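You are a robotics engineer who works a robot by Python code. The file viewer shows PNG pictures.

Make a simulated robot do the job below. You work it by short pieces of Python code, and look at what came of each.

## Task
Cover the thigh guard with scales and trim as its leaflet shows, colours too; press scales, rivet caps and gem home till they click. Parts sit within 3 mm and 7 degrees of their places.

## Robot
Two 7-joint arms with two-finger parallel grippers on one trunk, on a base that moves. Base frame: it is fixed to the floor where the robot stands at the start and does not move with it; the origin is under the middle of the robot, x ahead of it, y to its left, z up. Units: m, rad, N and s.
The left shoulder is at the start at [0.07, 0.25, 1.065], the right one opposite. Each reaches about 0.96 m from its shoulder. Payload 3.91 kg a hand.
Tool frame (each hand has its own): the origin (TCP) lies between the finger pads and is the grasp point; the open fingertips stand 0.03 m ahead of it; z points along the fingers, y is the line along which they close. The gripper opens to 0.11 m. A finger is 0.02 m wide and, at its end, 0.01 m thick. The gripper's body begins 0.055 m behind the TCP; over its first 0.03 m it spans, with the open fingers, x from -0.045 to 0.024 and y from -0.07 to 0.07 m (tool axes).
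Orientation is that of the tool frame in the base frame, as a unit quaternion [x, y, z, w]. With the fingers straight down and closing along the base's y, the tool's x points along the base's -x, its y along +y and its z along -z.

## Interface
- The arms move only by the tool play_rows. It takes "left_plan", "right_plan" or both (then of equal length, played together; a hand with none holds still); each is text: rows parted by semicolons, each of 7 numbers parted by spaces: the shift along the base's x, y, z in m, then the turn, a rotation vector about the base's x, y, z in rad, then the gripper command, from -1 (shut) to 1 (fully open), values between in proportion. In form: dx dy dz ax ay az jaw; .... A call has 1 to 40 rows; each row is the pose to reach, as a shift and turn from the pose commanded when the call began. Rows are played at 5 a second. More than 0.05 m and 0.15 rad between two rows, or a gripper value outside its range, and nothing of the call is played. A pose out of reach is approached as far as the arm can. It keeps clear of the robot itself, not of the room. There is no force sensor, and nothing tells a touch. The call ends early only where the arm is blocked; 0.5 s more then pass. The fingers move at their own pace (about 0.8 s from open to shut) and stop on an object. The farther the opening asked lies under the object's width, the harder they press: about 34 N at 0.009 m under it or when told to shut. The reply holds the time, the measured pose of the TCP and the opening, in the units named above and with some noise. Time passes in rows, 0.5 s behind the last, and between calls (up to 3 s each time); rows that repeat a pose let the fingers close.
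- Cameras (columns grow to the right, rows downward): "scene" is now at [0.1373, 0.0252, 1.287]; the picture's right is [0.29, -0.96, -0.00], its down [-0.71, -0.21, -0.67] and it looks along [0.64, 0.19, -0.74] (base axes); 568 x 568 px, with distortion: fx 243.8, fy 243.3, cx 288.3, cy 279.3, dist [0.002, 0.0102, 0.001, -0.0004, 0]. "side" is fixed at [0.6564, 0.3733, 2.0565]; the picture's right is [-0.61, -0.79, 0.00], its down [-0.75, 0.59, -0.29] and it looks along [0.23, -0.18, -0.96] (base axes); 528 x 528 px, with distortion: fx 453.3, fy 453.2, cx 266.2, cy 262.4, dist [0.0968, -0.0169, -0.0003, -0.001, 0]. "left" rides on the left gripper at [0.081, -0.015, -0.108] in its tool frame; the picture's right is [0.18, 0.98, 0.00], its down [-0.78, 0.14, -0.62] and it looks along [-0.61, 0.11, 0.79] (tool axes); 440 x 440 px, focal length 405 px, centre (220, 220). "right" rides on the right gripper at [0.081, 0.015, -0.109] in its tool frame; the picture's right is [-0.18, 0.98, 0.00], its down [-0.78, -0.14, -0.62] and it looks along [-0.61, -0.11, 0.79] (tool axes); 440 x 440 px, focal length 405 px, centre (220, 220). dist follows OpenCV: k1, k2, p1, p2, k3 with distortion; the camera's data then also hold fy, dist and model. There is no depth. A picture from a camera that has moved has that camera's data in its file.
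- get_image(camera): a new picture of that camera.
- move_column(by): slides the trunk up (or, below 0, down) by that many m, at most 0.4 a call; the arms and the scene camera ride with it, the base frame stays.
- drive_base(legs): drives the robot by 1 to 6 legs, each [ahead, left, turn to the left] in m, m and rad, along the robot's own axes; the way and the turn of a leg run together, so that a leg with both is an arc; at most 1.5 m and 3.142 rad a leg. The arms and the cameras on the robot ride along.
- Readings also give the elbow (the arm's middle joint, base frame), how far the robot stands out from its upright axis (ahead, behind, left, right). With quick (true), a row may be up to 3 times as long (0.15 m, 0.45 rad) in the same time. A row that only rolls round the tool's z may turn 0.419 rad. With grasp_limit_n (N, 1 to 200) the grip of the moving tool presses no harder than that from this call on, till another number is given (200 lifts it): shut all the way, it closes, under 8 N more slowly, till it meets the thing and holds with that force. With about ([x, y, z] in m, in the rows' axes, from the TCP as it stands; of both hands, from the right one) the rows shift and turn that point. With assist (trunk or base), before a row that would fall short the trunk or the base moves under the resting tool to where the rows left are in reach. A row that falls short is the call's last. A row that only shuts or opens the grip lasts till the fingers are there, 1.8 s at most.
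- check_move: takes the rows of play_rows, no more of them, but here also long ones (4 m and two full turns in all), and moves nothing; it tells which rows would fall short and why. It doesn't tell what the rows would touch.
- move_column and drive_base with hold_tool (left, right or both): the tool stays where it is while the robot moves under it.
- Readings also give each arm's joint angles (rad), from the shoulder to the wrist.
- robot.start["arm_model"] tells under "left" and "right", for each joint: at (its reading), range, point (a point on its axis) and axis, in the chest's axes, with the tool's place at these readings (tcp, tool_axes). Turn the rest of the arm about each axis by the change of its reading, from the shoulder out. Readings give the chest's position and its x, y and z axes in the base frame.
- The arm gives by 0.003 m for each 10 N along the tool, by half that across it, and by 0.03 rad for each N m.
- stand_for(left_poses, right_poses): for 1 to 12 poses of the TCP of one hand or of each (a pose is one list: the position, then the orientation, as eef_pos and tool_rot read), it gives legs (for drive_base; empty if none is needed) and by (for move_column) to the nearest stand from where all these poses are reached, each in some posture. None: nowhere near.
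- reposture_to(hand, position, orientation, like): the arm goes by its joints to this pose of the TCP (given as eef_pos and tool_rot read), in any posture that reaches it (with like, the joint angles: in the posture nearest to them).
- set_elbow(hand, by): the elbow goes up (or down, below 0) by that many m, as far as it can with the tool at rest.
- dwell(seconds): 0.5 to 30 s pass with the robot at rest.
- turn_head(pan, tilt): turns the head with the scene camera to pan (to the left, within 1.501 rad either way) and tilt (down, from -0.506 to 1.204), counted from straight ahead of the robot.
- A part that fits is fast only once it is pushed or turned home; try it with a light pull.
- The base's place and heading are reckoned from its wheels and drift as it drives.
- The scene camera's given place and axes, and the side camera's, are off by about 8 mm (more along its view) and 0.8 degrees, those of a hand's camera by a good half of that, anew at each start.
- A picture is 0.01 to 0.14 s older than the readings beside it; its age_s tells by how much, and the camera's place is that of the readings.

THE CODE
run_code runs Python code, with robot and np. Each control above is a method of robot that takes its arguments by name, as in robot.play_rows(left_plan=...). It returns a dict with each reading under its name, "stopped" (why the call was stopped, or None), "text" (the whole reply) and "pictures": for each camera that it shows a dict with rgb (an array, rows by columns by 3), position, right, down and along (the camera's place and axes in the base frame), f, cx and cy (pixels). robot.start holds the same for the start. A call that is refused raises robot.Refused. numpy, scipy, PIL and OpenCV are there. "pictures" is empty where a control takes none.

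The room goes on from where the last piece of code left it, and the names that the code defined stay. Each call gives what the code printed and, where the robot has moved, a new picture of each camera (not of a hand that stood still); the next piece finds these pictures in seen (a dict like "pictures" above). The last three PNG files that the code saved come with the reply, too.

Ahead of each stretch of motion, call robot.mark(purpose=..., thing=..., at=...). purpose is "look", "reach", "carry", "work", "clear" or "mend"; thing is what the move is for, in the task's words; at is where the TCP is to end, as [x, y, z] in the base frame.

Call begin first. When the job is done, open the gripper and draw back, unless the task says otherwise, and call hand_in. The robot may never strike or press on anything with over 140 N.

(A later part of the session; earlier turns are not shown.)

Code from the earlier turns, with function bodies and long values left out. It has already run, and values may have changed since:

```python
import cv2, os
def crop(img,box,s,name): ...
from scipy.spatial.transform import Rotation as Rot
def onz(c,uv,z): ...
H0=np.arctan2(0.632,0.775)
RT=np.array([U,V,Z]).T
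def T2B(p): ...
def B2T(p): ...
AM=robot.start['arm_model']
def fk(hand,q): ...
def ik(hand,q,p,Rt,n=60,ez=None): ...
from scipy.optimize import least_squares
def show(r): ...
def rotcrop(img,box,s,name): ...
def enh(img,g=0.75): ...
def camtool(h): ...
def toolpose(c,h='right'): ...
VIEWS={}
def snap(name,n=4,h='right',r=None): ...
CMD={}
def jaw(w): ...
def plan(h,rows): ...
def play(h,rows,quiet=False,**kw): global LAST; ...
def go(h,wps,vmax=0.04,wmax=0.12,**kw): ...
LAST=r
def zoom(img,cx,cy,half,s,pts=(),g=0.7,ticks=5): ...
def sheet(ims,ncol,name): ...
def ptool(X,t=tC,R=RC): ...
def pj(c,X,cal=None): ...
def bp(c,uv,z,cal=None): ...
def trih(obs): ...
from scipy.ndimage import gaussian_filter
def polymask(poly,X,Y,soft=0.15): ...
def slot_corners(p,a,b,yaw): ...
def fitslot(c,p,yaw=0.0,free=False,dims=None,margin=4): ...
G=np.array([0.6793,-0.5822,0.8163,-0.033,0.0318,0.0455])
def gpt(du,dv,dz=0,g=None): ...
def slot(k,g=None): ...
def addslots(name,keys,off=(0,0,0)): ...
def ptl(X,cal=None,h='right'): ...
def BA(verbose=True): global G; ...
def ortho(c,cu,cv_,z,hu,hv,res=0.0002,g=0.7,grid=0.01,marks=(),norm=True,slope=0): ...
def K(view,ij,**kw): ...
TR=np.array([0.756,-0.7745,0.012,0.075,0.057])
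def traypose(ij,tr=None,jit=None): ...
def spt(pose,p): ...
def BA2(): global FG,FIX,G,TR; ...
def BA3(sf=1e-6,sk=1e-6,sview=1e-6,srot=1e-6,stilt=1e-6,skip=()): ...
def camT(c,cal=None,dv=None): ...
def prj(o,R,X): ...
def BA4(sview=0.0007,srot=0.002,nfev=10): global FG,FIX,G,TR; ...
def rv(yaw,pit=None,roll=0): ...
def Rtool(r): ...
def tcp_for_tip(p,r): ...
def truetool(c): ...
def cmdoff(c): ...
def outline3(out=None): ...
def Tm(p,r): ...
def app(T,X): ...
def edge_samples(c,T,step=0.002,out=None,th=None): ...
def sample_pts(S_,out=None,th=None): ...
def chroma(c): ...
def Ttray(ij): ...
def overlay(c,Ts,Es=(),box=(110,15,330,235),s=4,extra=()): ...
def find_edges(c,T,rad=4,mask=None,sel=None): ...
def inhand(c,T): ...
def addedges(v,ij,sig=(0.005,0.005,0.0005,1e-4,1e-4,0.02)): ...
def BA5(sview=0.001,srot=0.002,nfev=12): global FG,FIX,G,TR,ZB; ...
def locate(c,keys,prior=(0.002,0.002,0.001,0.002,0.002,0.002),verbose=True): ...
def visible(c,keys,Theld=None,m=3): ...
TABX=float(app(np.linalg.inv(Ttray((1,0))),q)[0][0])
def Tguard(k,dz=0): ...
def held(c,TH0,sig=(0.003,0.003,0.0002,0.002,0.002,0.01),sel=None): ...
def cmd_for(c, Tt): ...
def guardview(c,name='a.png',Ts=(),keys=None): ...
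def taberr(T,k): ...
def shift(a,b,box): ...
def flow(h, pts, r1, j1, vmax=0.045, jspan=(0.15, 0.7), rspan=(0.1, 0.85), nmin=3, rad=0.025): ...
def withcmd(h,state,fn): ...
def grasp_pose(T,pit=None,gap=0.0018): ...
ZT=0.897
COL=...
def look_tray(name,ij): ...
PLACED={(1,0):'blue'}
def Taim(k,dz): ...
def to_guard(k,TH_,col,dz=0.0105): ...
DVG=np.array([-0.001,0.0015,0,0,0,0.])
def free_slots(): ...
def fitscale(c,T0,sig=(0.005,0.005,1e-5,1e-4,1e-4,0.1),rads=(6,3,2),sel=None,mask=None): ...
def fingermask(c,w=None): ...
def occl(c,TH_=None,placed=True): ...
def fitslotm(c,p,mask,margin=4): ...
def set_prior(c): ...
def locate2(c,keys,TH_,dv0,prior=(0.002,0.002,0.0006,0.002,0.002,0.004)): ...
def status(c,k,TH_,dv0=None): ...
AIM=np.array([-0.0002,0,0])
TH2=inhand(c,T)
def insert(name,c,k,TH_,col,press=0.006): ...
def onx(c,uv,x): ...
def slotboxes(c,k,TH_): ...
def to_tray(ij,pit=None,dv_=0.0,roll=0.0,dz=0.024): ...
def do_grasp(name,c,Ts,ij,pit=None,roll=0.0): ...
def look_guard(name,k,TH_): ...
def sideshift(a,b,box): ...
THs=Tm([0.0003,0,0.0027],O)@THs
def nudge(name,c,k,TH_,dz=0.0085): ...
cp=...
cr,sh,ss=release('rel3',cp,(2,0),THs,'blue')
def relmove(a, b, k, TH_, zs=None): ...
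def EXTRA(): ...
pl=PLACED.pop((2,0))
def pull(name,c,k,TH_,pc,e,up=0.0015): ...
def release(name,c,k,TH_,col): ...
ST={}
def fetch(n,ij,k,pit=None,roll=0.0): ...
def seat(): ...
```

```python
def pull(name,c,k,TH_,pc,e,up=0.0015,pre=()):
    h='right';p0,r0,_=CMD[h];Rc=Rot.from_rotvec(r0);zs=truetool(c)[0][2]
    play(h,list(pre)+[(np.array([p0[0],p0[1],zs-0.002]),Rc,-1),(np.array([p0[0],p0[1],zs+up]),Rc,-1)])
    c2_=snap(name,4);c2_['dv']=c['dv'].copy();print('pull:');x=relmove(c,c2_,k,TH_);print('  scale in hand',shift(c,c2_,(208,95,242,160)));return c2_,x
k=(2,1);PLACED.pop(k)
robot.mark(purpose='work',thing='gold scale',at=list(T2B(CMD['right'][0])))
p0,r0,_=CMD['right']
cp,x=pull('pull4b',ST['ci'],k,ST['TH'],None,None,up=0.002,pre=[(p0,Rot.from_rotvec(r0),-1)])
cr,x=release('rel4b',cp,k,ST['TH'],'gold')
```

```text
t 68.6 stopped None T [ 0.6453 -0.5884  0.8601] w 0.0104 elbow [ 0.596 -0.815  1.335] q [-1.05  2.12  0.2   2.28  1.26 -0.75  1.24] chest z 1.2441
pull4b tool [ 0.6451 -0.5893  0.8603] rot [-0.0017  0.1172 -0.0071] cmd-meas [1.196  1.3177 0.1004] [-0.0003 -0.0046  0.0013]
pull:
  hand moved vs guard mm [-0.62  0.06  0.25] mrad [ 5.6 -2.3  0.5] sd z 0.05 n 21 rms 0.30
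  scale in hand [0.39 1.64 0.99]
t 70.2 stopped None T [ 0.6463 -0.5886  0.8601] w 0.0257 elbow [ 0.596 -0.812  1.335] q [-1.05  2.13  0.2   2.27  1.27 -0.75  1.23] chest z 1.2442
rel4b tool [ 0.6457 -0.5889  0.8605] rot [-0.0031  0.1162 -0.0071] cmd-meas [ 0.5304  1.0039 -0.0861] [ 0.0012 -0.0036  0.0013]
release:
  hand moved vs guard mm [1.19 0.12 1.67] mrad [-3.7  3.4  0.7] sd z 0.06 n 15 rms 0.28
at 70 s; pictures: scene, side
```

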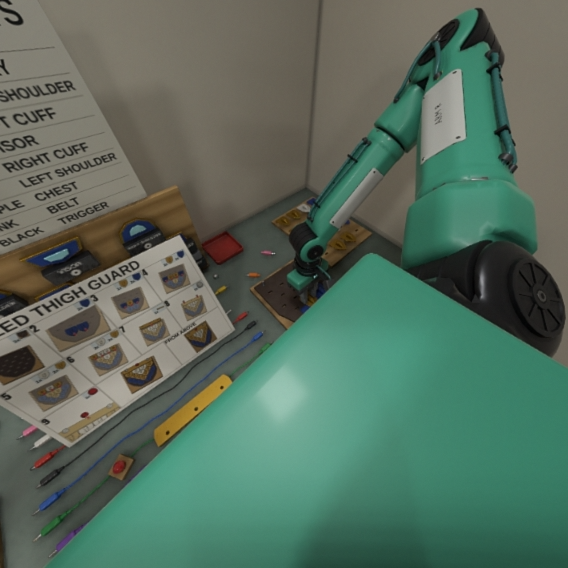

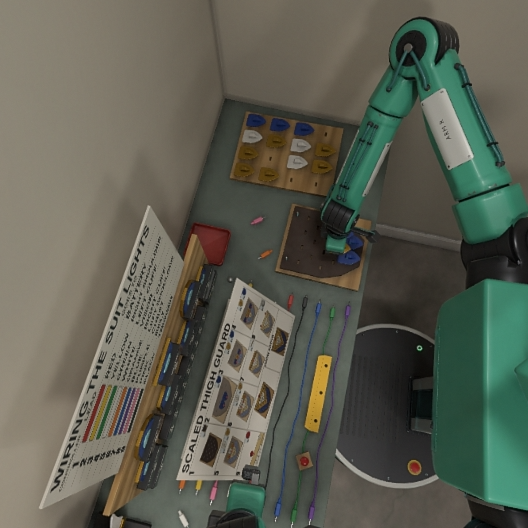

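```python
def seat():
    global DVG
    n,k,TH_,c,e=ST['n'],ST['k'],ST['TH'],ST['c'],ST['e'];col=COL[ST['ij']]
    if np.abs(e[:2]-AIM[:2]*1000).max()>2.5:
        c,T,e=nudge('hv%db'%n,c,k,TH_);ST.update(c=c,e=e)
    ci,e,pc=insert('in%db'%n,c,k,TH_,col);ST.update(ci=ci,ei=e,pc=pc);s=shift(c,ci,(208,95,242,160));print('slip in press',s)
    DVG=0.5*DVG+0.5*ci['dv']*[1,1,0,0,0,1]
    if abs(e[2])>1.8 or s is None or abs(s[1])>1.5: print('NOT SEATED?');return False
    cp,x=pull('pull%d'%n,ci,k,TH_,pc,e);ST.update(cp=cp)
    if x is None or x[2]>0.0006: print('CHECK THE PULL');return False
    cr,x=release('rel%d'%n,cp,k,TH_,col);ST.update(cr=cr);guardview(cr,keys=free_slots())
    return x is not None and x[2]>0.0006
DVG=np.array([-0.0005,0.002,0,0,0,-0.003])
if fetch(5,(1,3),(2,2)): print('latched',seat())
```

```text
t 74.6 stopped None T [ 0.8181 -0.9487  0.8716] w 0.0257 elbow [ 0.578 -0.833  1.304] q [-1.14  2.04  0.17  1.13  2.32 -0.91 -0.35] chest z 1.2464
h5 tool [ 0.8191 -0.9493  0.8716] rot [0.0013 0.0965 0.0117] cmd-meas [1.0268 1.2538 0.4954] [-0.0021  0.0035  0.0046]
scale offset [ 0.78 -0.5   0.   -0.    0.    2.52] err 0.15 73
t 75.4 stopped None T [ 0.8196 -0.9496  0.8683] w 0.0257 elbow [ 0.61  -0.806  1.318] q [-1.15  2.17 -0.03  1.12  2.6  -0.83 -0.49] chest z 1.2458
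grip5 tool [ 0.8185 -0.9485  0.8676] rot [-0.0008  0.1002  0.0172] cmd-meas [  3.4446   1.271  -20.5809] [-0.0022  0.0034  0.0062]
w 0.0257 moved [-1.93  0.77  0.03  0.    7.66  1.86] err 0.09 72 tab in tool [-3.9   0.78 59.46] rot [0.002 0.007 0.006]
Traceback (most recent call last):
  File "code57", line 15, in <module>
    if fetch(5,(1,3),(2,2)): print('latched',seat())
       ~~~~~^^^^^^^^^^^^^^^
  File "code55", line 14, in fetch
    g,TH_,T,E=do_grasp('grip%d'%n,c,Ts,ij,pit,roll)
              ~~~~~~~~^^^^^^^^^^^^^^^^^^^^^^^^^^^^^
  File "code50", line 17, in do_grasp
    assert 0.009<LAST['right_grip_width']<0.012
           ^^^^^^^^^^^^^^^^^^^^^^^^^^^^^^^^^^^^
AssertionError
at 75 s; pictures: scene, right, side, a.png, b.png
```

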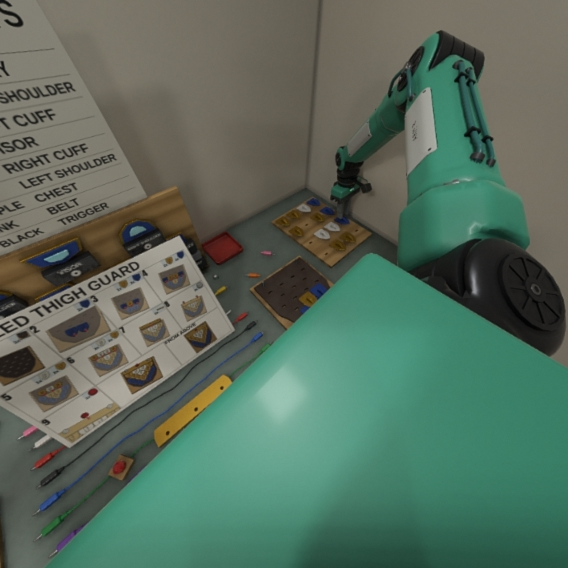

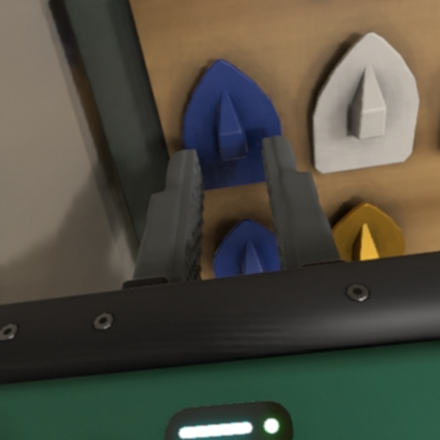

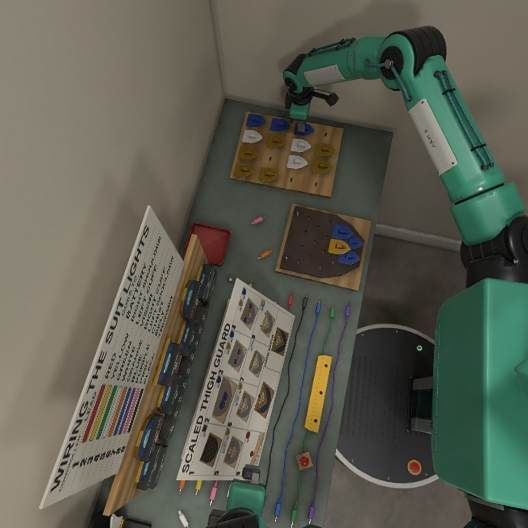

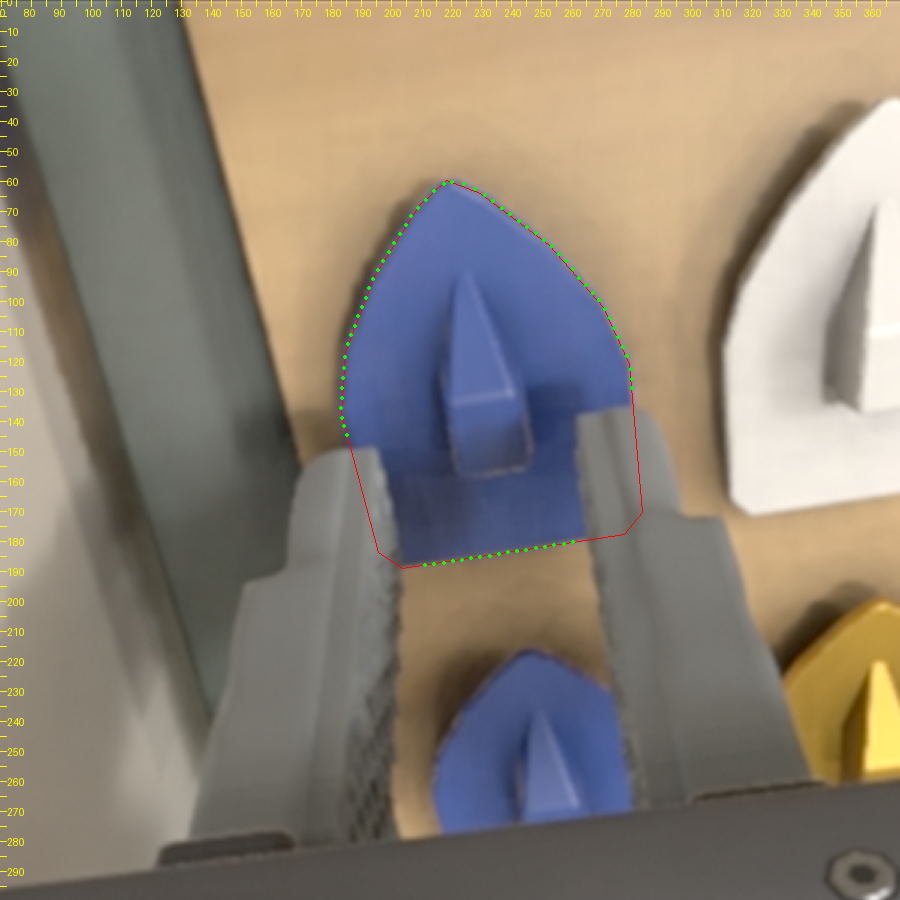

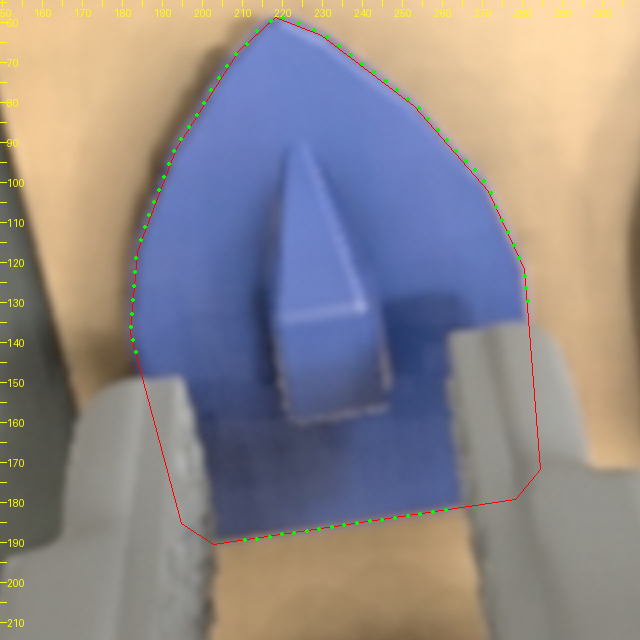

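```python
print(LAST['text'])
robot.mark(purpose='mend',thing='arm posture for the blue scale',at=list(LAST['right_eef_pos']))
r=robot.set_elbow(hand='right',by=-0.26);LAST=r;show(r);print(r['text'][:400])
c=snap('h5b',5);p,rr=toolpose(c);CMD['right']=[p+[0.0005,0,-0.0005],rr,jaw(0.026)]
c,Ts=look_tray('h5b',(1,3))
```

```text
time: 75.4
left_eef_pos: [0.5549, 0.4915, 1.2745]
left_tool_rot: [-0.366, 0.931, 0.0, -0.001]
left_grip_width: 0.1098
left_joint angles: [1.758, 0.897, -1.169, 1.997, 1.93, -2.007, 1.204]
left_elbow: [0.2464, 0.6187, 1.3024]
right_eef_pos: [1.2353, -0.2179, 0.8683]
right_tool_rot: [-0.343, 0.938, -0.018, -0.046]
right_grip_width: 0.0257
right_joint angles: [-1.154, 2.166, -0.033, 1.122, 2.604, -0.829, -0.487]
right_elbow: [0.9824, -0.2388, 1.3176]
right hand out of reach, approached as far as the arm can: row 1 (row 1: joint 1 at its end (1 is at the shoulder); short by 0.007 m and 0.0 rad)
right joints allow a turn about the tool's z of: [3.491, -2.618]
trunk travel left (down, up): [-0.681, 0.259]
robot x, y, heading: [0.3778, -0.0084, 0.75]
stands out: [0.562, 0.29, 0.63, 0.795]
chest position: [0.3841, -0.0066, 1.2458]
chest axes: [[0.7309, 0.6825, -0.003], [-0.6825, 0.7309, 0.0013], [0.0031, 0.0011, 1.0]]
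head pan, tilt: [-0.798, 0.951]
t 76.3 stopped None
left T [0.7415 0.0304 1.2745] rot [0.0007 0.0019 0.0695] w 0.1098 elbow [0.578  0.3249 1.3006] q [ 1.76  0.9  -1.17  1.99  1.93 -2.01  1.2 ]
right T [ 0.8204 -0.9478  0.8679] rot [-0.0024  0.1007  0.017 ] w 0.0257 elbow [ 0.6    -0.8146  1.3132] q [-1.15  2.13  0.03  1.12  2.51 -0.85 -0.44]
time: 76.3
left_eef_pos: [0.5554, 0.4922, 1.2745]
left_tool_rot: [-0.368, 0.93, 0.0, -0.001]
left_grip_width: 0.1098
left_joint angles: [1.759, 0.895, -1.169, 1.993, 1.93, -2.009, 1.203]
left_elbow: [0.2426, 0.6171, 1.3006]
right_eef_pos: [1.2348, -0.2161, 0.8679]
right_tool_rot: [-0.343, 0.938, -0.018, -0.047]
right_grip_width: 0.0257
right_joint angles: [-1.148, 2.129, 0.028, 1.124, 2.512, -0.85
h5b tool [ 0.8194 -0.9487  0.8685] rot [-0.0026  0.1015  0.0169] cmd-meas [  2.5099   1.434  -21.4   ] [-0.0004  0.0021  0.0064]
h5b tool [ 0.8194 -0.9486  0.8684] rot [-0.0026  0.1014  0.0169] cmd-meas [ 0.4758 -0.0201 -0.4859] [-0.  0. -0.]
scale offset [-0.65 -0.47  0.03 -0.   -0.    5.29] err 0.23 72
at 76 s; pictures: scene, side, a.png
```

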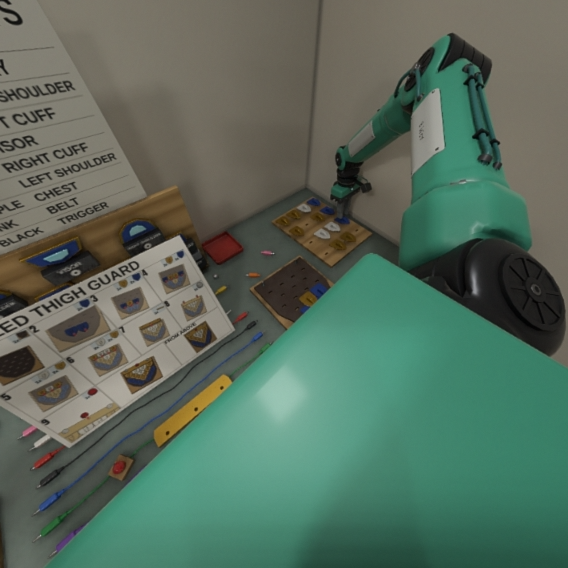

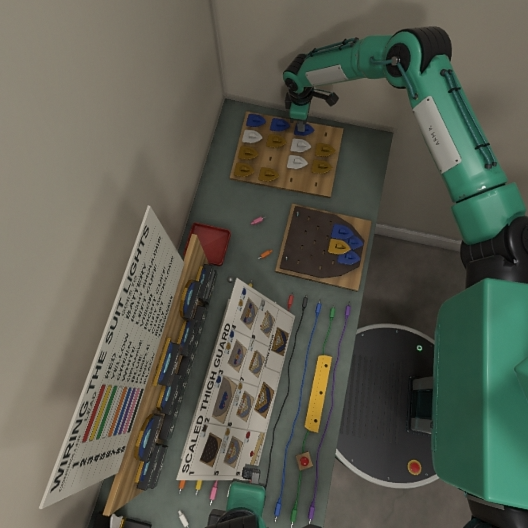

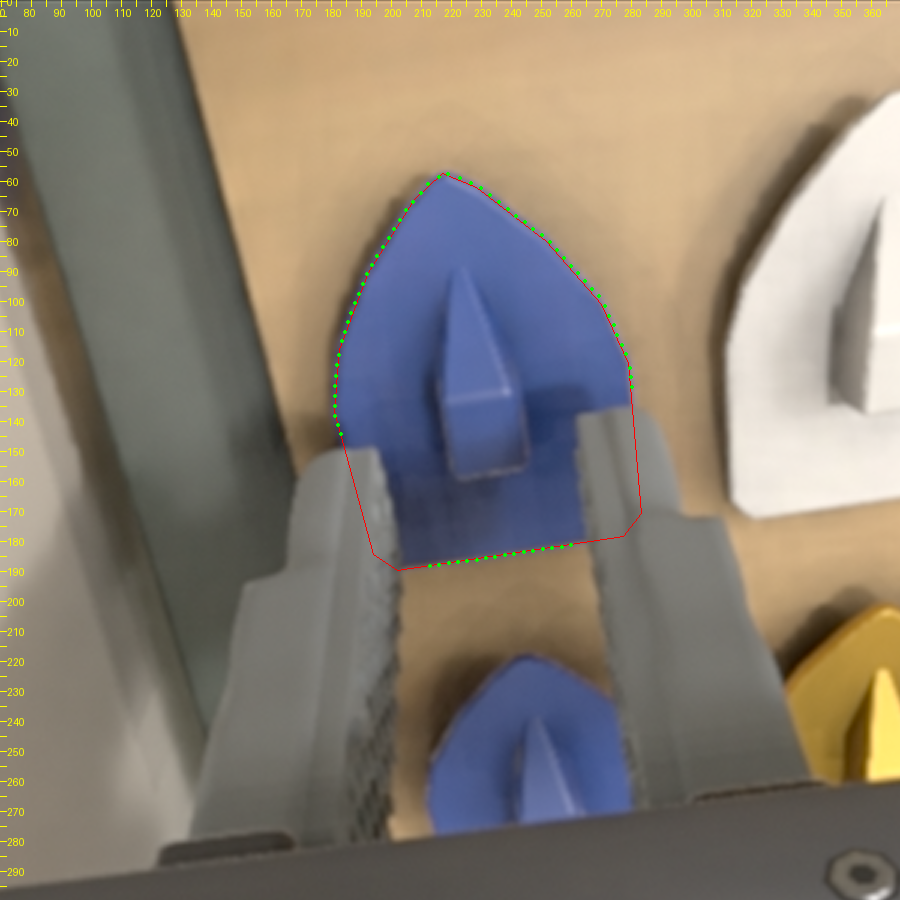

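```python
s_=seen['side'];crop(enh(s_['rgb']),(330,270,528,500),4.5,'a.png')
print('axis',B2T([0.3778,-0.0084,0]))
for z in(0.2,0.3,0.4):print(z,[np.round(B2T(onz(s_,uv,z)),3).tolist() for uv in [(411,378),(408,430),(335,400)]])
for z in(1.1,1.2,1.3,1.35):print('chest',z,[np.round(B2T(onz(s_,uv,z)),3).tolist() for uv in [(439,320),(434,440),(478,283)]])
def chestT(r):
    return B2T(r['chest position']),RT.T@np.array(r['chest axes']).T
def ik_q3(hand,q0,p,Rt,q3):
    rg=np.array(AM[hand]['range'])
    def f(q):
        t,R,pts,axs=fk(hand,q);return np.r_[p-t,0.3*Rot.from_matrix(Rt@R.T).as_rotvec(),0.01*(q[2]-q3),0.0002*(q-q0)]
    s=least_squares(f,np.clip(q0,rg[:,0]+1e-3,rg[:,1]-1e-3),bounds=(rg[:,0],rg[:,1]));t,R,pts,_=fk(hand,s.x);return s.x,np.linalg.norm(p-t),pts
qlow=np.array([0.3,1.0,-0.3,1.7,1.1,-1.6,0.3])
for ax,h in (((0.376,-0.232),-0.18),((0.39,-0.23),-0.22)):
    Rb=Rot.from_euler('z',h).as_matrix();cc=np.array([ax[0]+0.004,ax[1],1.245]);print(ax,h,'shoulder',cc+Rb@[0.066,-0.25,0])
    for tg,pit in [((0.82,-0.947,0.85),.1),((0.895,-0.946,0.85),.1),((0.968,-0.945,0.85),0),((0.97,-0.887,0.85),0.1),((0.742,-0.89,0.9),.1),((0.647,-0.54,0.9),.1),((0.677,-0.655,0.9),.1),((0.68,-0.517,0.9),.1),((0.92,-0.43,0.84),0),((0.61,-0.184,0.84),0),((0.62,-0.02,0.84),0)]:
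        q,e,pts=ik_q3('right',qlow,Rb.T@(np.array(tg)-cc),Rb.T@Rtool(rv(0,pit)),-0.3);print(tg,'%.3f'%e,np.round(Rb@pts[3]+cc,3),np.round(q,2))
cc,Rb=chestT(LAST);qn=np.array(LAST['right_joint angles'])
qa,e,_=ik('right',qn,Rb.T@(np.array([0.79,-0.84,0.96])-cc),Rb.T@Rtool(rv(0.016)),n=100);print(qa,e)
qb,e,_=ik_q3('right',qlow,Rb.T@(np.array([0.81,-0.72,0.94])-cc),Rb.T@Rtool(rv(0.26)),-0.3);print(qb,e)
for s in np.linspace(0,1,9):
    t,R,pts,_=fk('right',qa+s*(qb-qa));print(s,np.round(Rb@t+cc,3),'wrist',np.round(Rb@pts[5]+cc,3),'elbow',np.round(Rb@pts[3]+cc,3))
```

```text
axis [ 0.2875 -0.2453  0.    ]
0.2 [[0.212, -0.342, 0.2], [0.2, -0.151, 0.2], [0.486, -0.192, 0.2]]
0.3 [[0.24, -0.33, 0.3], [0.23, -0.15, 0.3], [0.5, -0.188, 0.3]]
0.4 [[0.269, -0.318, 0.4], [0.259, -0.148, 0.4], [0.514, -0.185, 0.4]]
chest 1.1 [[0.428, -0.367, 1.1], [0.414, -0.133, 1.1], [0.358, -0.466, 1.1]]
chest 1.2 [[0.461, -0.342, 1.2], [0.449, -0.132, 1.2], [0.399, -0.43, 1.2]]
chest 1.3 [[0.495, -0.317, 1.3], [0.483, -0.131, 1.3], [0.439, -0.395, 1.3]]
chest 1.35 [[0.511, -0.304, 1.35], [0.5, -0.131, 1.35], [0.459, -0.377, 1.35]]
(0.376, -0.232) -0.18 shoulder [ 0.4002 -0.4898  1.245 ]
(0.82, -0.947, 0.85) 0.000 [ 0.492 -0.817  1.033] [ 0.53  0.88 -0.3   1.16  0.87 -1.72 -0.32]
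(0.895, -0.946, 0.85) 0.000 [ 0.583 -0.779  1.038] [ 0.77  0.7  -0.3   0.86  0.66 -1.71 -0.44]
(0.968, -0.945, 0.85) 0.000 [ 0.657 -0.748  1.078] [ 1.    0.56 -0.3   0.5   0.55 -1.52 -0.54]
(0.97, -0.887, 0.85) 0.000 [ 0.653 -0.732  1.05 ] [ 0.92  0.52 -0.3   0.68  0.51 -1.68 -0.41]
(0.742, -0.89, 0.9) 0.000 [ 0.392 -0.863  1.099] [ 0.25  1.18 -0.3   1.62  1.19 -1.66 -0.02]
(0.647, -0.54, 0.9) 0.000 [ 0.41  -0.779  0.968] [ 0.15  0.81 -0.53  2.41  0.92 -2.01  0.82]
(0.677, -0.655, 0.9) 0.000 [ 0.374 -0.829  1.034] [ 0.07  1.02 -0.3   2.24  1.06 -1.84  0.55]
(0.68, -0.517, 0.9) 0.000 [ 0.459 -0.771  0.966] [ 0.31  0.76 -0.67  2.34  0.94 -2.01  0.89]
(0.92, -0.43, 0.84) 0.000 [ 0.586 -0.511  0.891] [ 0.43 -0.01 -0.39  1.6   0.16 -2.01  0.25]
(0.61, -0.184, 0.84) 0.000 [ 0.578 -0.525  0.888] [ 0.46  0.06 -1.46  2.07  0.52 -2.01  1.51]
(0.62, -0.02, 0.84) 0.001 [ 0.515 -0.347  0.889] [ 0.23 -0.37 -1.37  1.61  0.17 -2.01  1.27]
(0.39, -0.23) -0.22 shoulder [ 0.4039 -0.4884  1.245 ]
(0.82, -0.947, 0.85) 0.000 [ 0.494 -0.811  1.026] [ 0.55  0.84 -0.3   1.17  0.84 -1.73 -0.34]
(0.895, -0.946, 0.85) 0.000 [ 0.585 -0.776  1.034] [ 0.78  0.66 -0.3   0.87  0.63 -1.72 -0.45]
(0.968, -0.945, 0.85) 0.000 [ 0.656 -0.748  1.073] [ 0.99  0.53 -0.3   0.52  0.54 -1.53 -0.54]
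(0.97, -0.887, 0.85) 0.000 [ 0.653 -0.73   1.046] [ 0.92  0.49 -0.3   0.7   0.49 -1.69 -0.41]
(0.742, -0.89, 0.9) 0.000 [ 0.392 -0.855  1.083] [ 0.29  1.13 -0.3   1.62  1.15 -1.71 -0.05]
(0.647, -0.54, 0.9) 0.000 [ 0.408 -0.778  0.969] [ 0.18  0.81 -0.57  2.42  0.92 -2.01  0.82]
(0.677, -0.655, 0.9) 0.000 [ 0.37  -0.816  1.017] [ 0.08  0.97 -0.3   2.24  1.03 -1.88  0.52]
(0.68, -0.517, 0.9) 0.000 [ 0.458 -0.771  0.966] [ 0.33  0.75 -0.71  2.35  0.94 -2.01  0.89]
(0.92, -0.43, 0.84) 0.000 [ 0.588 -0.519  0.891] [ 0.43 -0.01 -0.44  1.61  0.2  -2.01  0.27]
(0.61, -0.184, 0.84) 0.000 [ 0.582 -0.526  0.888] [ 0.46  0.04 -1.5   2.08  0.52 -2.01  1.52]
(0.62, -0.02, 0.84) 0.001 [ 0.524 -0.35   0.89 ] [ 0.23 -0.37 -1.43  1.62  0.2  -2.01  1.3 ]
[-0.6837  2.2798 -0.2733  1.6099  2.4175 -0.7643 -0.1656] 2.167784353544425e-06
[ 0.353   1.0961 -0.3     1.778   1.1627 -1.841   0.1356] 2.8762571126163185e-08
0.0 [ 0.79 -0.84  0.96] wrist [ 0.809 -0.84   1.149] elbow [ 0.574 -0.786  1.43 ]
0.125 [ 0.759 -0.849  0.961] wrist [ 0.786 -0.859  1.149] elbow [ 0.526 -0.824  1.411]
0.25 [ 0.736 -0.85   0.956] wrist [ 0.769 -0.867  1.142] elbow [ 0.483 -0.854  1.378]
0.375 [ 0.722 -0.843  0.945] wrist [ 0.76  -0.864  1.13 ] elbow [ 0.45  -0.875  1.333]
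0.5 [ 0.72  -0.83   0.933] wrist [ 0.76  -0.851  1.118] elbow [ 0.429 -0.887  1.281]
0.625 [ 0.729 -0.81   0.923] wrist [ 0.769 -0.829  1.108] elbow [ 0.422 -0.889  1.225]
0.75 [ 0.749 -0.785  0.919] wrist [ 0.785 -0.798  1.105] elbow [ 0.429 -0.882  1.169]
0.875 [ 0.777 -0.755  0.924] wrist [ 0.806 -0.76   1.112] elbow [ 0.45  -0.865  1.118]
1.0 [ 0.81 -0.72  0.94] wrist [ 0.828 -0.715  1.129] elbow [ 0.483 -0.838  1.074]
at 76 s; pictures: a.png
```

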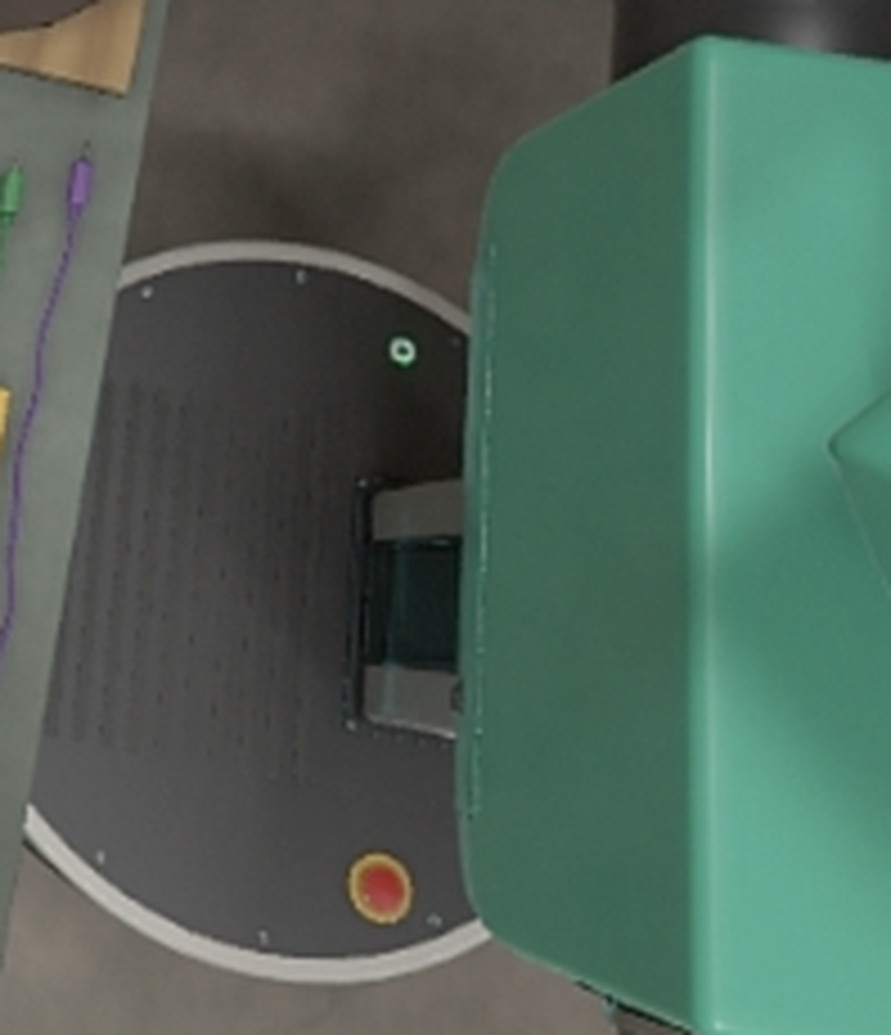

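```python
h='right';p0,r0,j0=CMD[h]
rows=flow(h,[p0+[0,0.004,0.04],[0.79,-0.84,0.96]],rv(0.016),j0)
print(robot.check_move(right_plan=plan(h,rows))['text'])
robot.mark(purpose='mend',thing='arm posture for the blue scale',at=list(T2B([0.81,-0.72,0.94])))
r=play(h,rows)
assert 'out of reach' not in r['text']
r=robot.reposture_to(hand='right',position=[float(x) for x in T2B([0.81,-0.72,0.94])],orientation=[float(x) for x in Rot.from_matrix(RT@Rtool(rv(0.26))).as_quat()],like=[float(x) for x in qb]);show(r)
def leg_to(r,u,v,hd):
    x,y,a=r['robot x, y, heading'];d=T2B([u,v,0])[:2]-[x,y];d=np.array([np.cos(a)*d[0]+np.sin(a)*d[1],-np.sin(a)*d[0]+np.cos(a)*d[1]]);t=H0+hd-a
    if abs(t)<1e-3:return [float(d[0]),float(d[1]),0.0]
    Vm=np.array([[np.sin(t),-(1-np.cos(t))],[1-np.cos(t),np.sin(t)]])/t
    return [float(q) for q in np.linalg.solve(Vm,d)]+[float(t)]
assert r['right_joint angles'][1]<1.4
leg=leg_to(r,0.376,-0.232,-0.18);print(leg)
r=robot.drive_base(legs=[leg]);show(r);LAST=r;print(r['robot x, y, heading'],r['stands out'])
c=snap('d1',5);guardview(c,keys=free_slots())
```

```text
every row is in reach
t 78.0 stopped None T [ 0.7903 -0.8374  0.9608] w 0.0257 elbow [ 0.556 -0.802  1.425] q [-0.64  2.22 -0.24  1.63  2.3  -0.81 -0.08] chest z 1.2427
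t 81.2 stopped None
left T [0.7408 0.0304 1.2748] rot [-0.0012  0.0026  0.0676] w 0.1098 elbow [0.5815 0.3272 1.3026] q [ 1.76  0.9  -1.17  1.99  1.93 -2.01  1.2 ]
right T [ 0.8106 -0.7184  0.9415] rot [-0.0106  0.1018  0.2618] w 0.0257 elbow [ 0.483  -0.8411  1.0807] q [ 0.35  1.11 -0.3   1.78  1.18 -1.83  0.14]
[0.08789982484943648, 0.01842722804807967, -0.2458887245066037]
t 82.9 stopped None
left T [ 0.8856 -0.0762  1.2749] rot [ 0.0007  0.0019 -0.1811] w 0.1098 elbow [0.8029 0.2471 1.3001] q [ 1.76  0.9  -1.17  1.99  1.93 -2.01  1.2 ]
right T [ 0.767  -0.8202  0.9396] rot [0.0053 0.1043 0.0126] w 0.0257 elbow [ 0.4169 -0.8551  1.0776] q [ 0.35  1.11 -0.31  1.79  1.18 -1.83  0.14]
[0.4422, 0.0571, 0.504] [0.561, 0.29, 0.63, 0.687]
d1 tool [ 0.7667 -0.8208  0.939 ] rot [0.0014 0.1013 0.0121] cmd-meas [ 23.3273 -19.2163  20.9759] [-0.0022 -0.0013  0.0039]
at 83 s; pictures: scene, right, left, side, a.png
```

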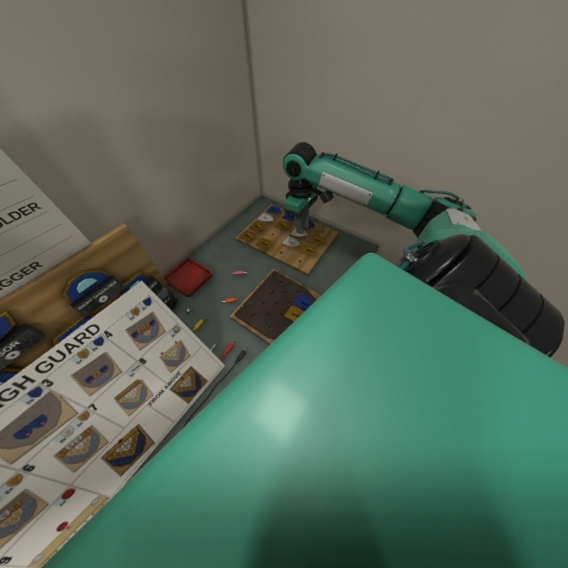

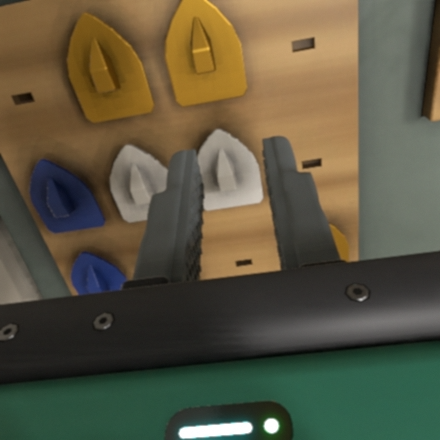

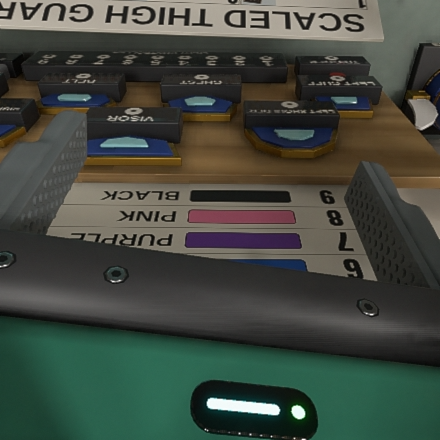

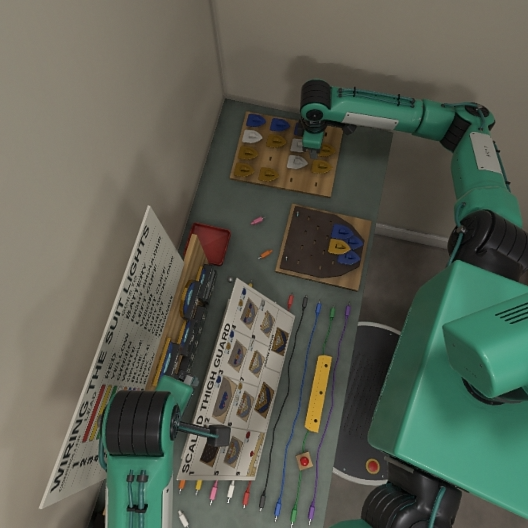

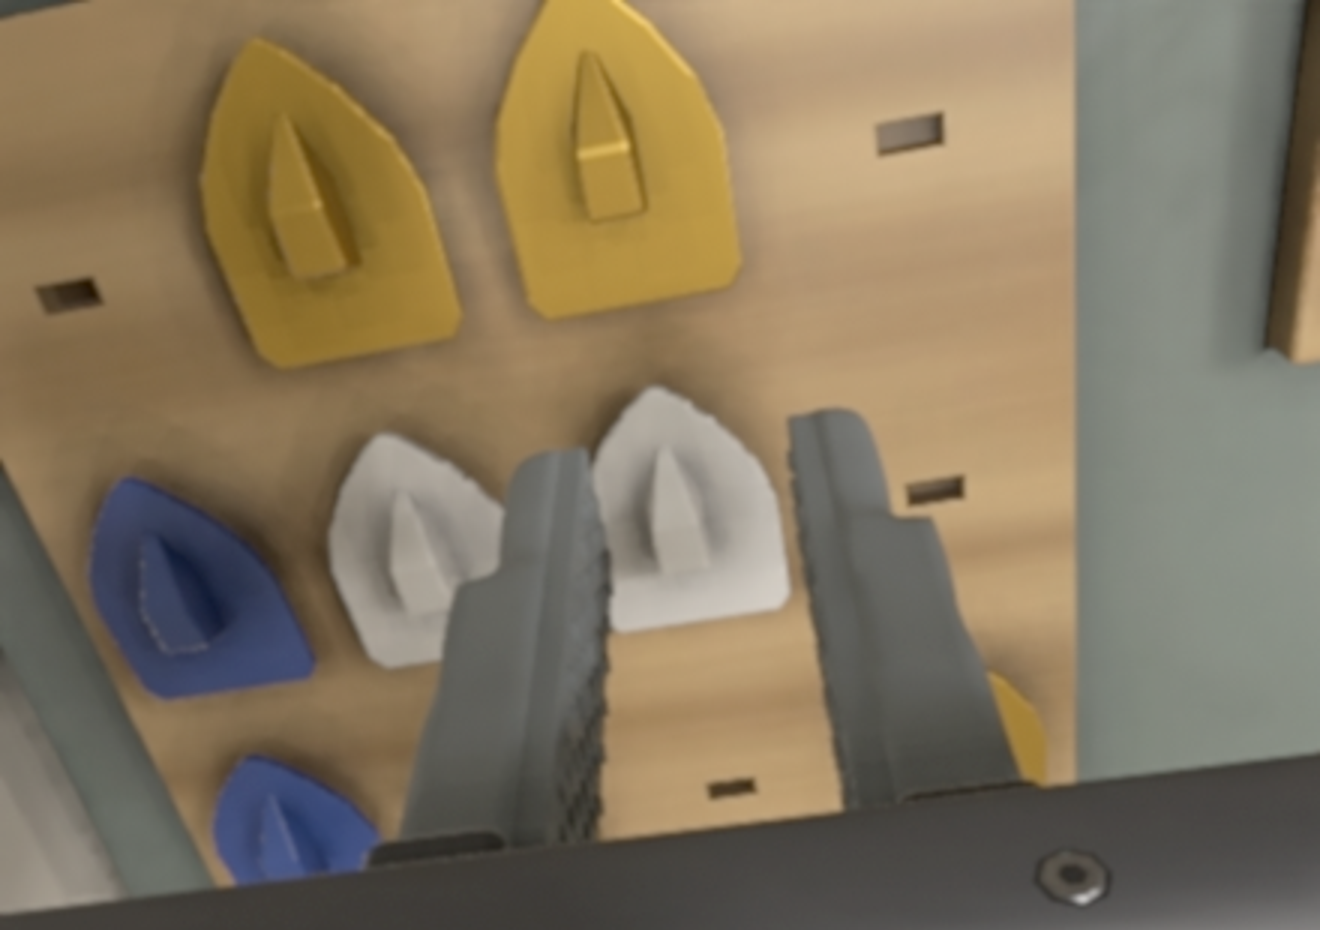

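```python
CMD['right']=[toolpose(c)[0]+[0.0005,0,-0.001],toolpose(c)[1],jaw(0.026)]
for ij in [(0,0),(0,3),(1,0),(2,1)]:
    p=app(Ttray(ij),[TABX,0,0])[0];p[2]=0.81;q,uv,e,_=fitslot(c,p,yaw=0.016,margin=7);print(ij,np.round((q-p)*1000,2),round(e,1))
for ij in [(0,1),(0,2),(1,1),(1,3)]:
    T,e,E,x=fitscale(c,Ttray(ij),sig=(0.005,0.005,0.0001,1e-4,1e-4,0.02),rads=(8,5,3));print(ij,np.round(x*1000,2),round(e,2))
L1=snap('L1',4,h='left');rotcrop(enh(L1['rgb'],0.55),(0,0,440,150),3.5,'a.png')
crop(enh(seen['scene']['rgb']),(140,250,260,370),8,'b.png')
```

```text
(0, 0) [ 2.91 -0.34  0.  ] 5.4
(0, 3) [0.81 0.23 0.  ] 15.1
(1, 0) [2.04 0.64 0.  ] 13.6
(2, 1) [2.29 1.24 0.  ] 2.6
(0, 1) [ 2.75  0.45 -0.03  0.    0.   -3.25] 0.22
(0, 2) [ 3.18  0.92 -0.03  0.    0.    2.35] 0.44
(1, 1) [ 2.55  1.29 -0.    0.    0.    8.78] 0.11
(1, 3) [ 3.27  1.01 -0.02  0.    0.    9.85] 0.16
L1 tool [ 0.8861 -0.0765  1.2741] rot [ 0.0014  0.0023 -0.1825] cmd-meas
at 83 s; pictures: a.png, b.png
```

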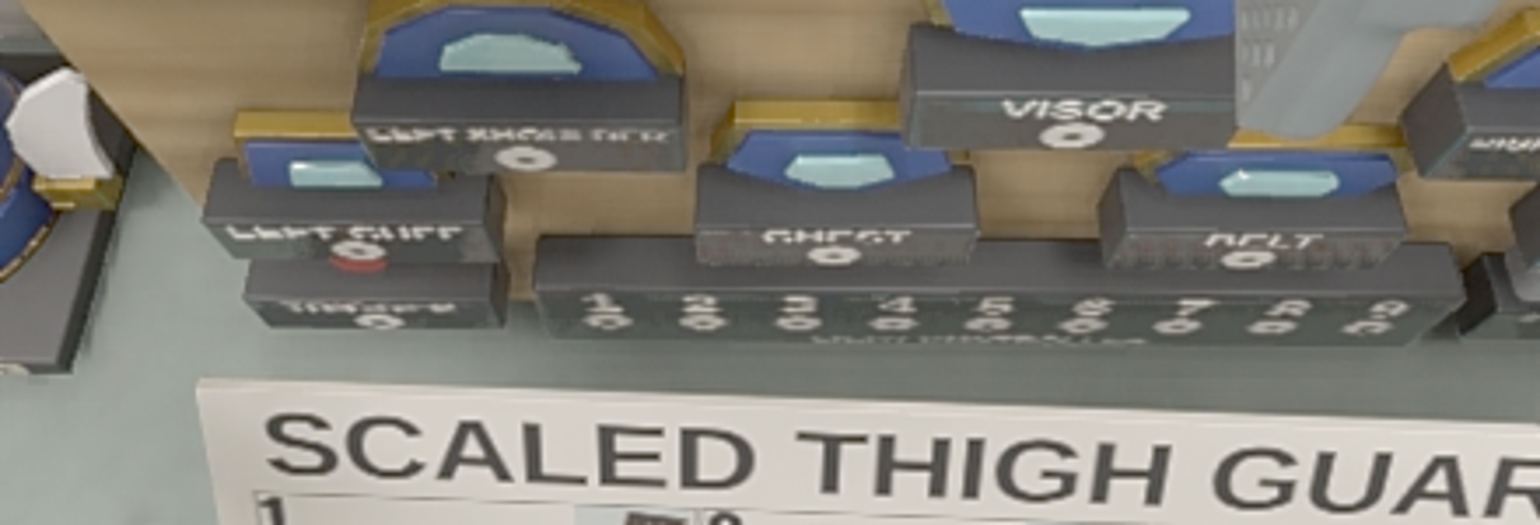

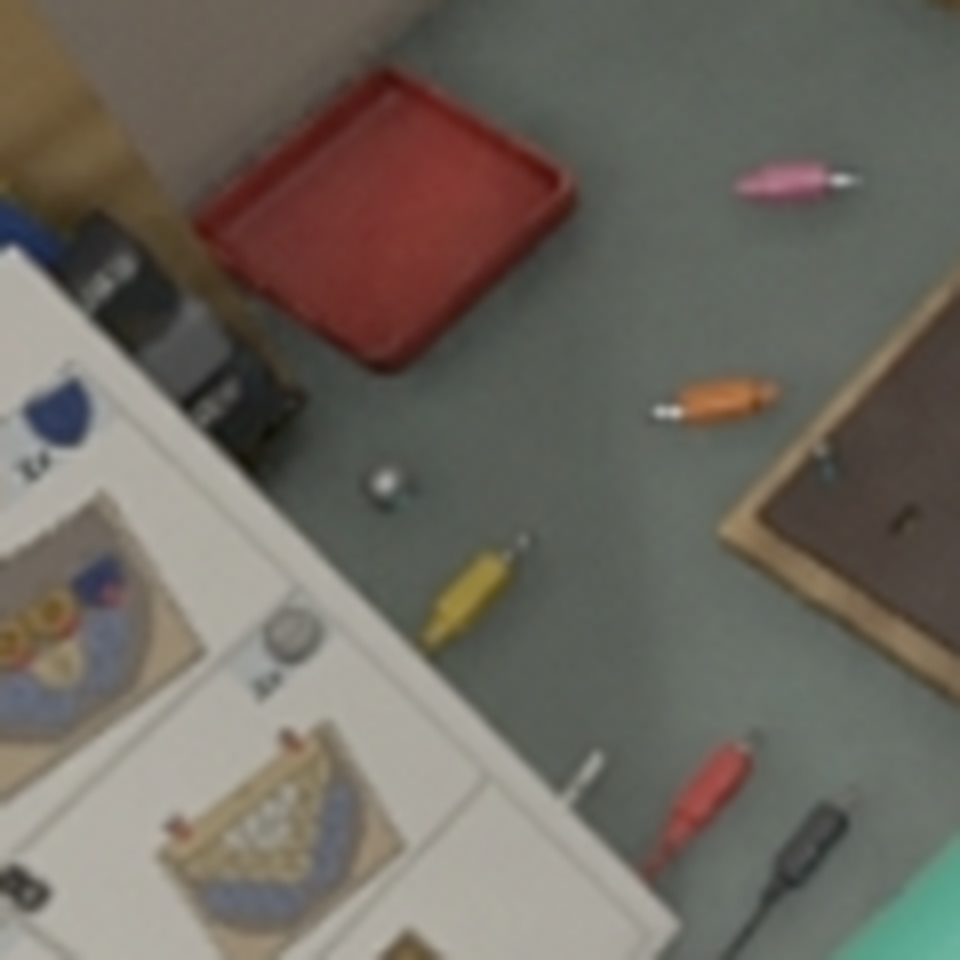

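```python
TR[:2]+=[0.0025,0.0008];G[:2]+=[0.0025,0.0];DVG=np.array([0,0.001,0,0,0,-0.002]);GOFF=np.array([0.0003,-0.001,-0.001])
_play=play
def play(h,rows,**kw):
    r=_play(h,rows,**kw)
    if 'out of reach' in r['text'] or r['stopped']:
        print([l for l in r['text'].split('\n') if 'reach' in l]);raise RuntimeError('move fell short')
    return r
def to_tray(ij,pit=None,dv_=0.0,roll=0.0,dz=0.024):
    h='right';p0,r0,jo=CMD[h];Tg=grasp_pose(Ttray(ij),pit);ph=Tg[:3,3]+[0,dv_,dz];r1=rv(TR[2],pit,roll)
    robot.mark(purpose='reach',thing=COL[ij]+' scale',at=list(T2B(Tg[:3,3])))
    pts=([[p0[0],p0[1],ZT-0.005]] if p0[2]<ZT-0.01 else [])+[[ph[0],ph[1],ZT-0.005],ph]
    return play(h,flow(h,pts,r1,jo))
if fetch(5,(1,3),(2,2)): print('latched',seat())
```

```text
t 85.3 stopped None T [ 0.8211 -0.9492  0.8734] w 0.0257 elbow [ 0.479 -0.843  1.07 ] q [ 0.6   1.   -0.48  1.22  1.04 -1.68 -0.25] chest z 1.2453
h5 tool [ 0.8213 -0.9488  0.8734] rot [0.0025 0.1009 0.0131] cmd-meas [ 1.3302  1.6086 -1.3786] [-0.0033 -0.0009  0.0032]
scale offset [ 1.29  0.85 -0.01  0.    0.    5.39] err 0.19 73
t 86.7 stopped None T [ 0.8243 -0.9449  0.8487] w 0.0106 elbow [ 0.488 -0.841  1.061] q [ 0.59  0.97 -0.49  1.18  1.02 -1.64 -0.27] chest z 1.2454
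grip5 tool [ 0.8239 -0.9454  0.8495] rot [-0.0015  0.1038  0.0257] cmd-meas [ 1.3336  0.6931 -2.4156] [-0.0029 -0.0047 -0.0009]
w 0.0106 moved [-0.8  -0.4   0.25  0.03 -0.79  0.97] err 0.21 67 tab in tool [-0.96 -0.39 41.26] rot [ 0.001 -0.005  0.013]
t 92.2 stopped None T [ 0.6522 -0.541   0.8704] w 0.0105 elbow [ 0.434 -0.827  1.031] q [ 0.36  0.98 -0.87  2.37  0.97 -1.75  0.96] chest z 1.2461
hv5 tool [ 0.6528 -0.5411  0.8702] rot [-0.0015  0.1059 -0.0149] cmd-meas [-0.7332  1.0321 -1.4732] [ 0.0025 -0.0013 -0.0071]
dv [ 0.13  2.67  0.03  0.58 -0.22 -7.6 ] [((3, 0), 1.0, [-0.0, 0.0]), ((3, 1), 1.0, [0.2, -0.0]), ((4, 0), 1.0, [-0.1, -0.1]), ((4, 2), 0.5, [-0.1, 0.3])]
tab err mm [ 0.86  0.12 11.02] rot [-0.0015  0.0011 -0.0004] cmd-true [-0.81 -1.16 -1.51]
slip [-0.65  0.89  0.82] w 0.0106 0.0105
correction mm [ -1.11  -0.16 -11.01]
t 93.6 stopped None T [ 0.6482 -0.5415  0.8594] w 0.0105 elbow [ 0.431 -0.827  1.031] q [ 0.34  0.98 -0.88  2.35  0.94 -1.73  0.95] chest z 1.2456
in5b tool [ 0.6494 -0.5411  0.8594] rot [-0.0038  0.1061 -0.0193] cmd-meas [ 1.5445  0.8836 -7.6112] [ 0.0063 -0.0026 -0.0021]
dv [ 2.04  2.68 -0.19  0.92 -0.11 -6.14] [((3, 0), 1.0, [0.0, 0.0]), ((3, 1), 1.0, [-0.0, 0.0]), ((4, 0), 0.6, [-0.1, -0.2])]
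tab err mm [-0.63  0.14 -0.09] rot [-0.0038  0.0014 -0.0032] cmd-true [-0.44 -1.46 -7.42]
slip in press [0.17 0.12 1.  ]
t 94.5 stopped None T [ 0.6486 -0.5418  0.8619] w 0.0105 elbow [ 0.434 -0.83   1.03 ] q [ 0.34  0.99 -0.88  2.36  0.96 -1.72  0.95] chest z 1.2451
pull5 tool [ 0.6484 -0.5413  0.8602] rot [ 0.0097  0.1048 -0.0184] cmd-meas [2.5409 1.0497 0.4848] [-0.0073 -0.0014 -0.0031]
pull:
  hand moved vs guard mm [-0.01 -0.05 -0.06] mrad [-1.4 -2.3 -0.4] sd z 0.12 n 18 rms 0.11
  scale in hand [-0.09  0.09  1.  ]
t 95.3 stopped None T [ 0.649  -0.5402  0.864 ] w 0.0256 elbow [ 0.432 -0.826  1.031] q [ 0.34  0.98 -0.88  2.37  0.95 -1.73  0.96] chest z 1.2453
rel5 tool [ 0.6501 -0.5409  0.8633] rot [ 0.0029  0.1018 -0.0193] cmd-meas [ 0.8498  0.6734 -2.6457] [-0.0005  0.0017 -0.0022]
release:
  hand moved vs guard mm [ 0.19 -0.74  4.65] mrad [ 7.  -1.9  0.6] sd z 0.22 n 9 rms 0.12
latched True
at 95 s; pictures: scene, right, side, b.png, a.png
```

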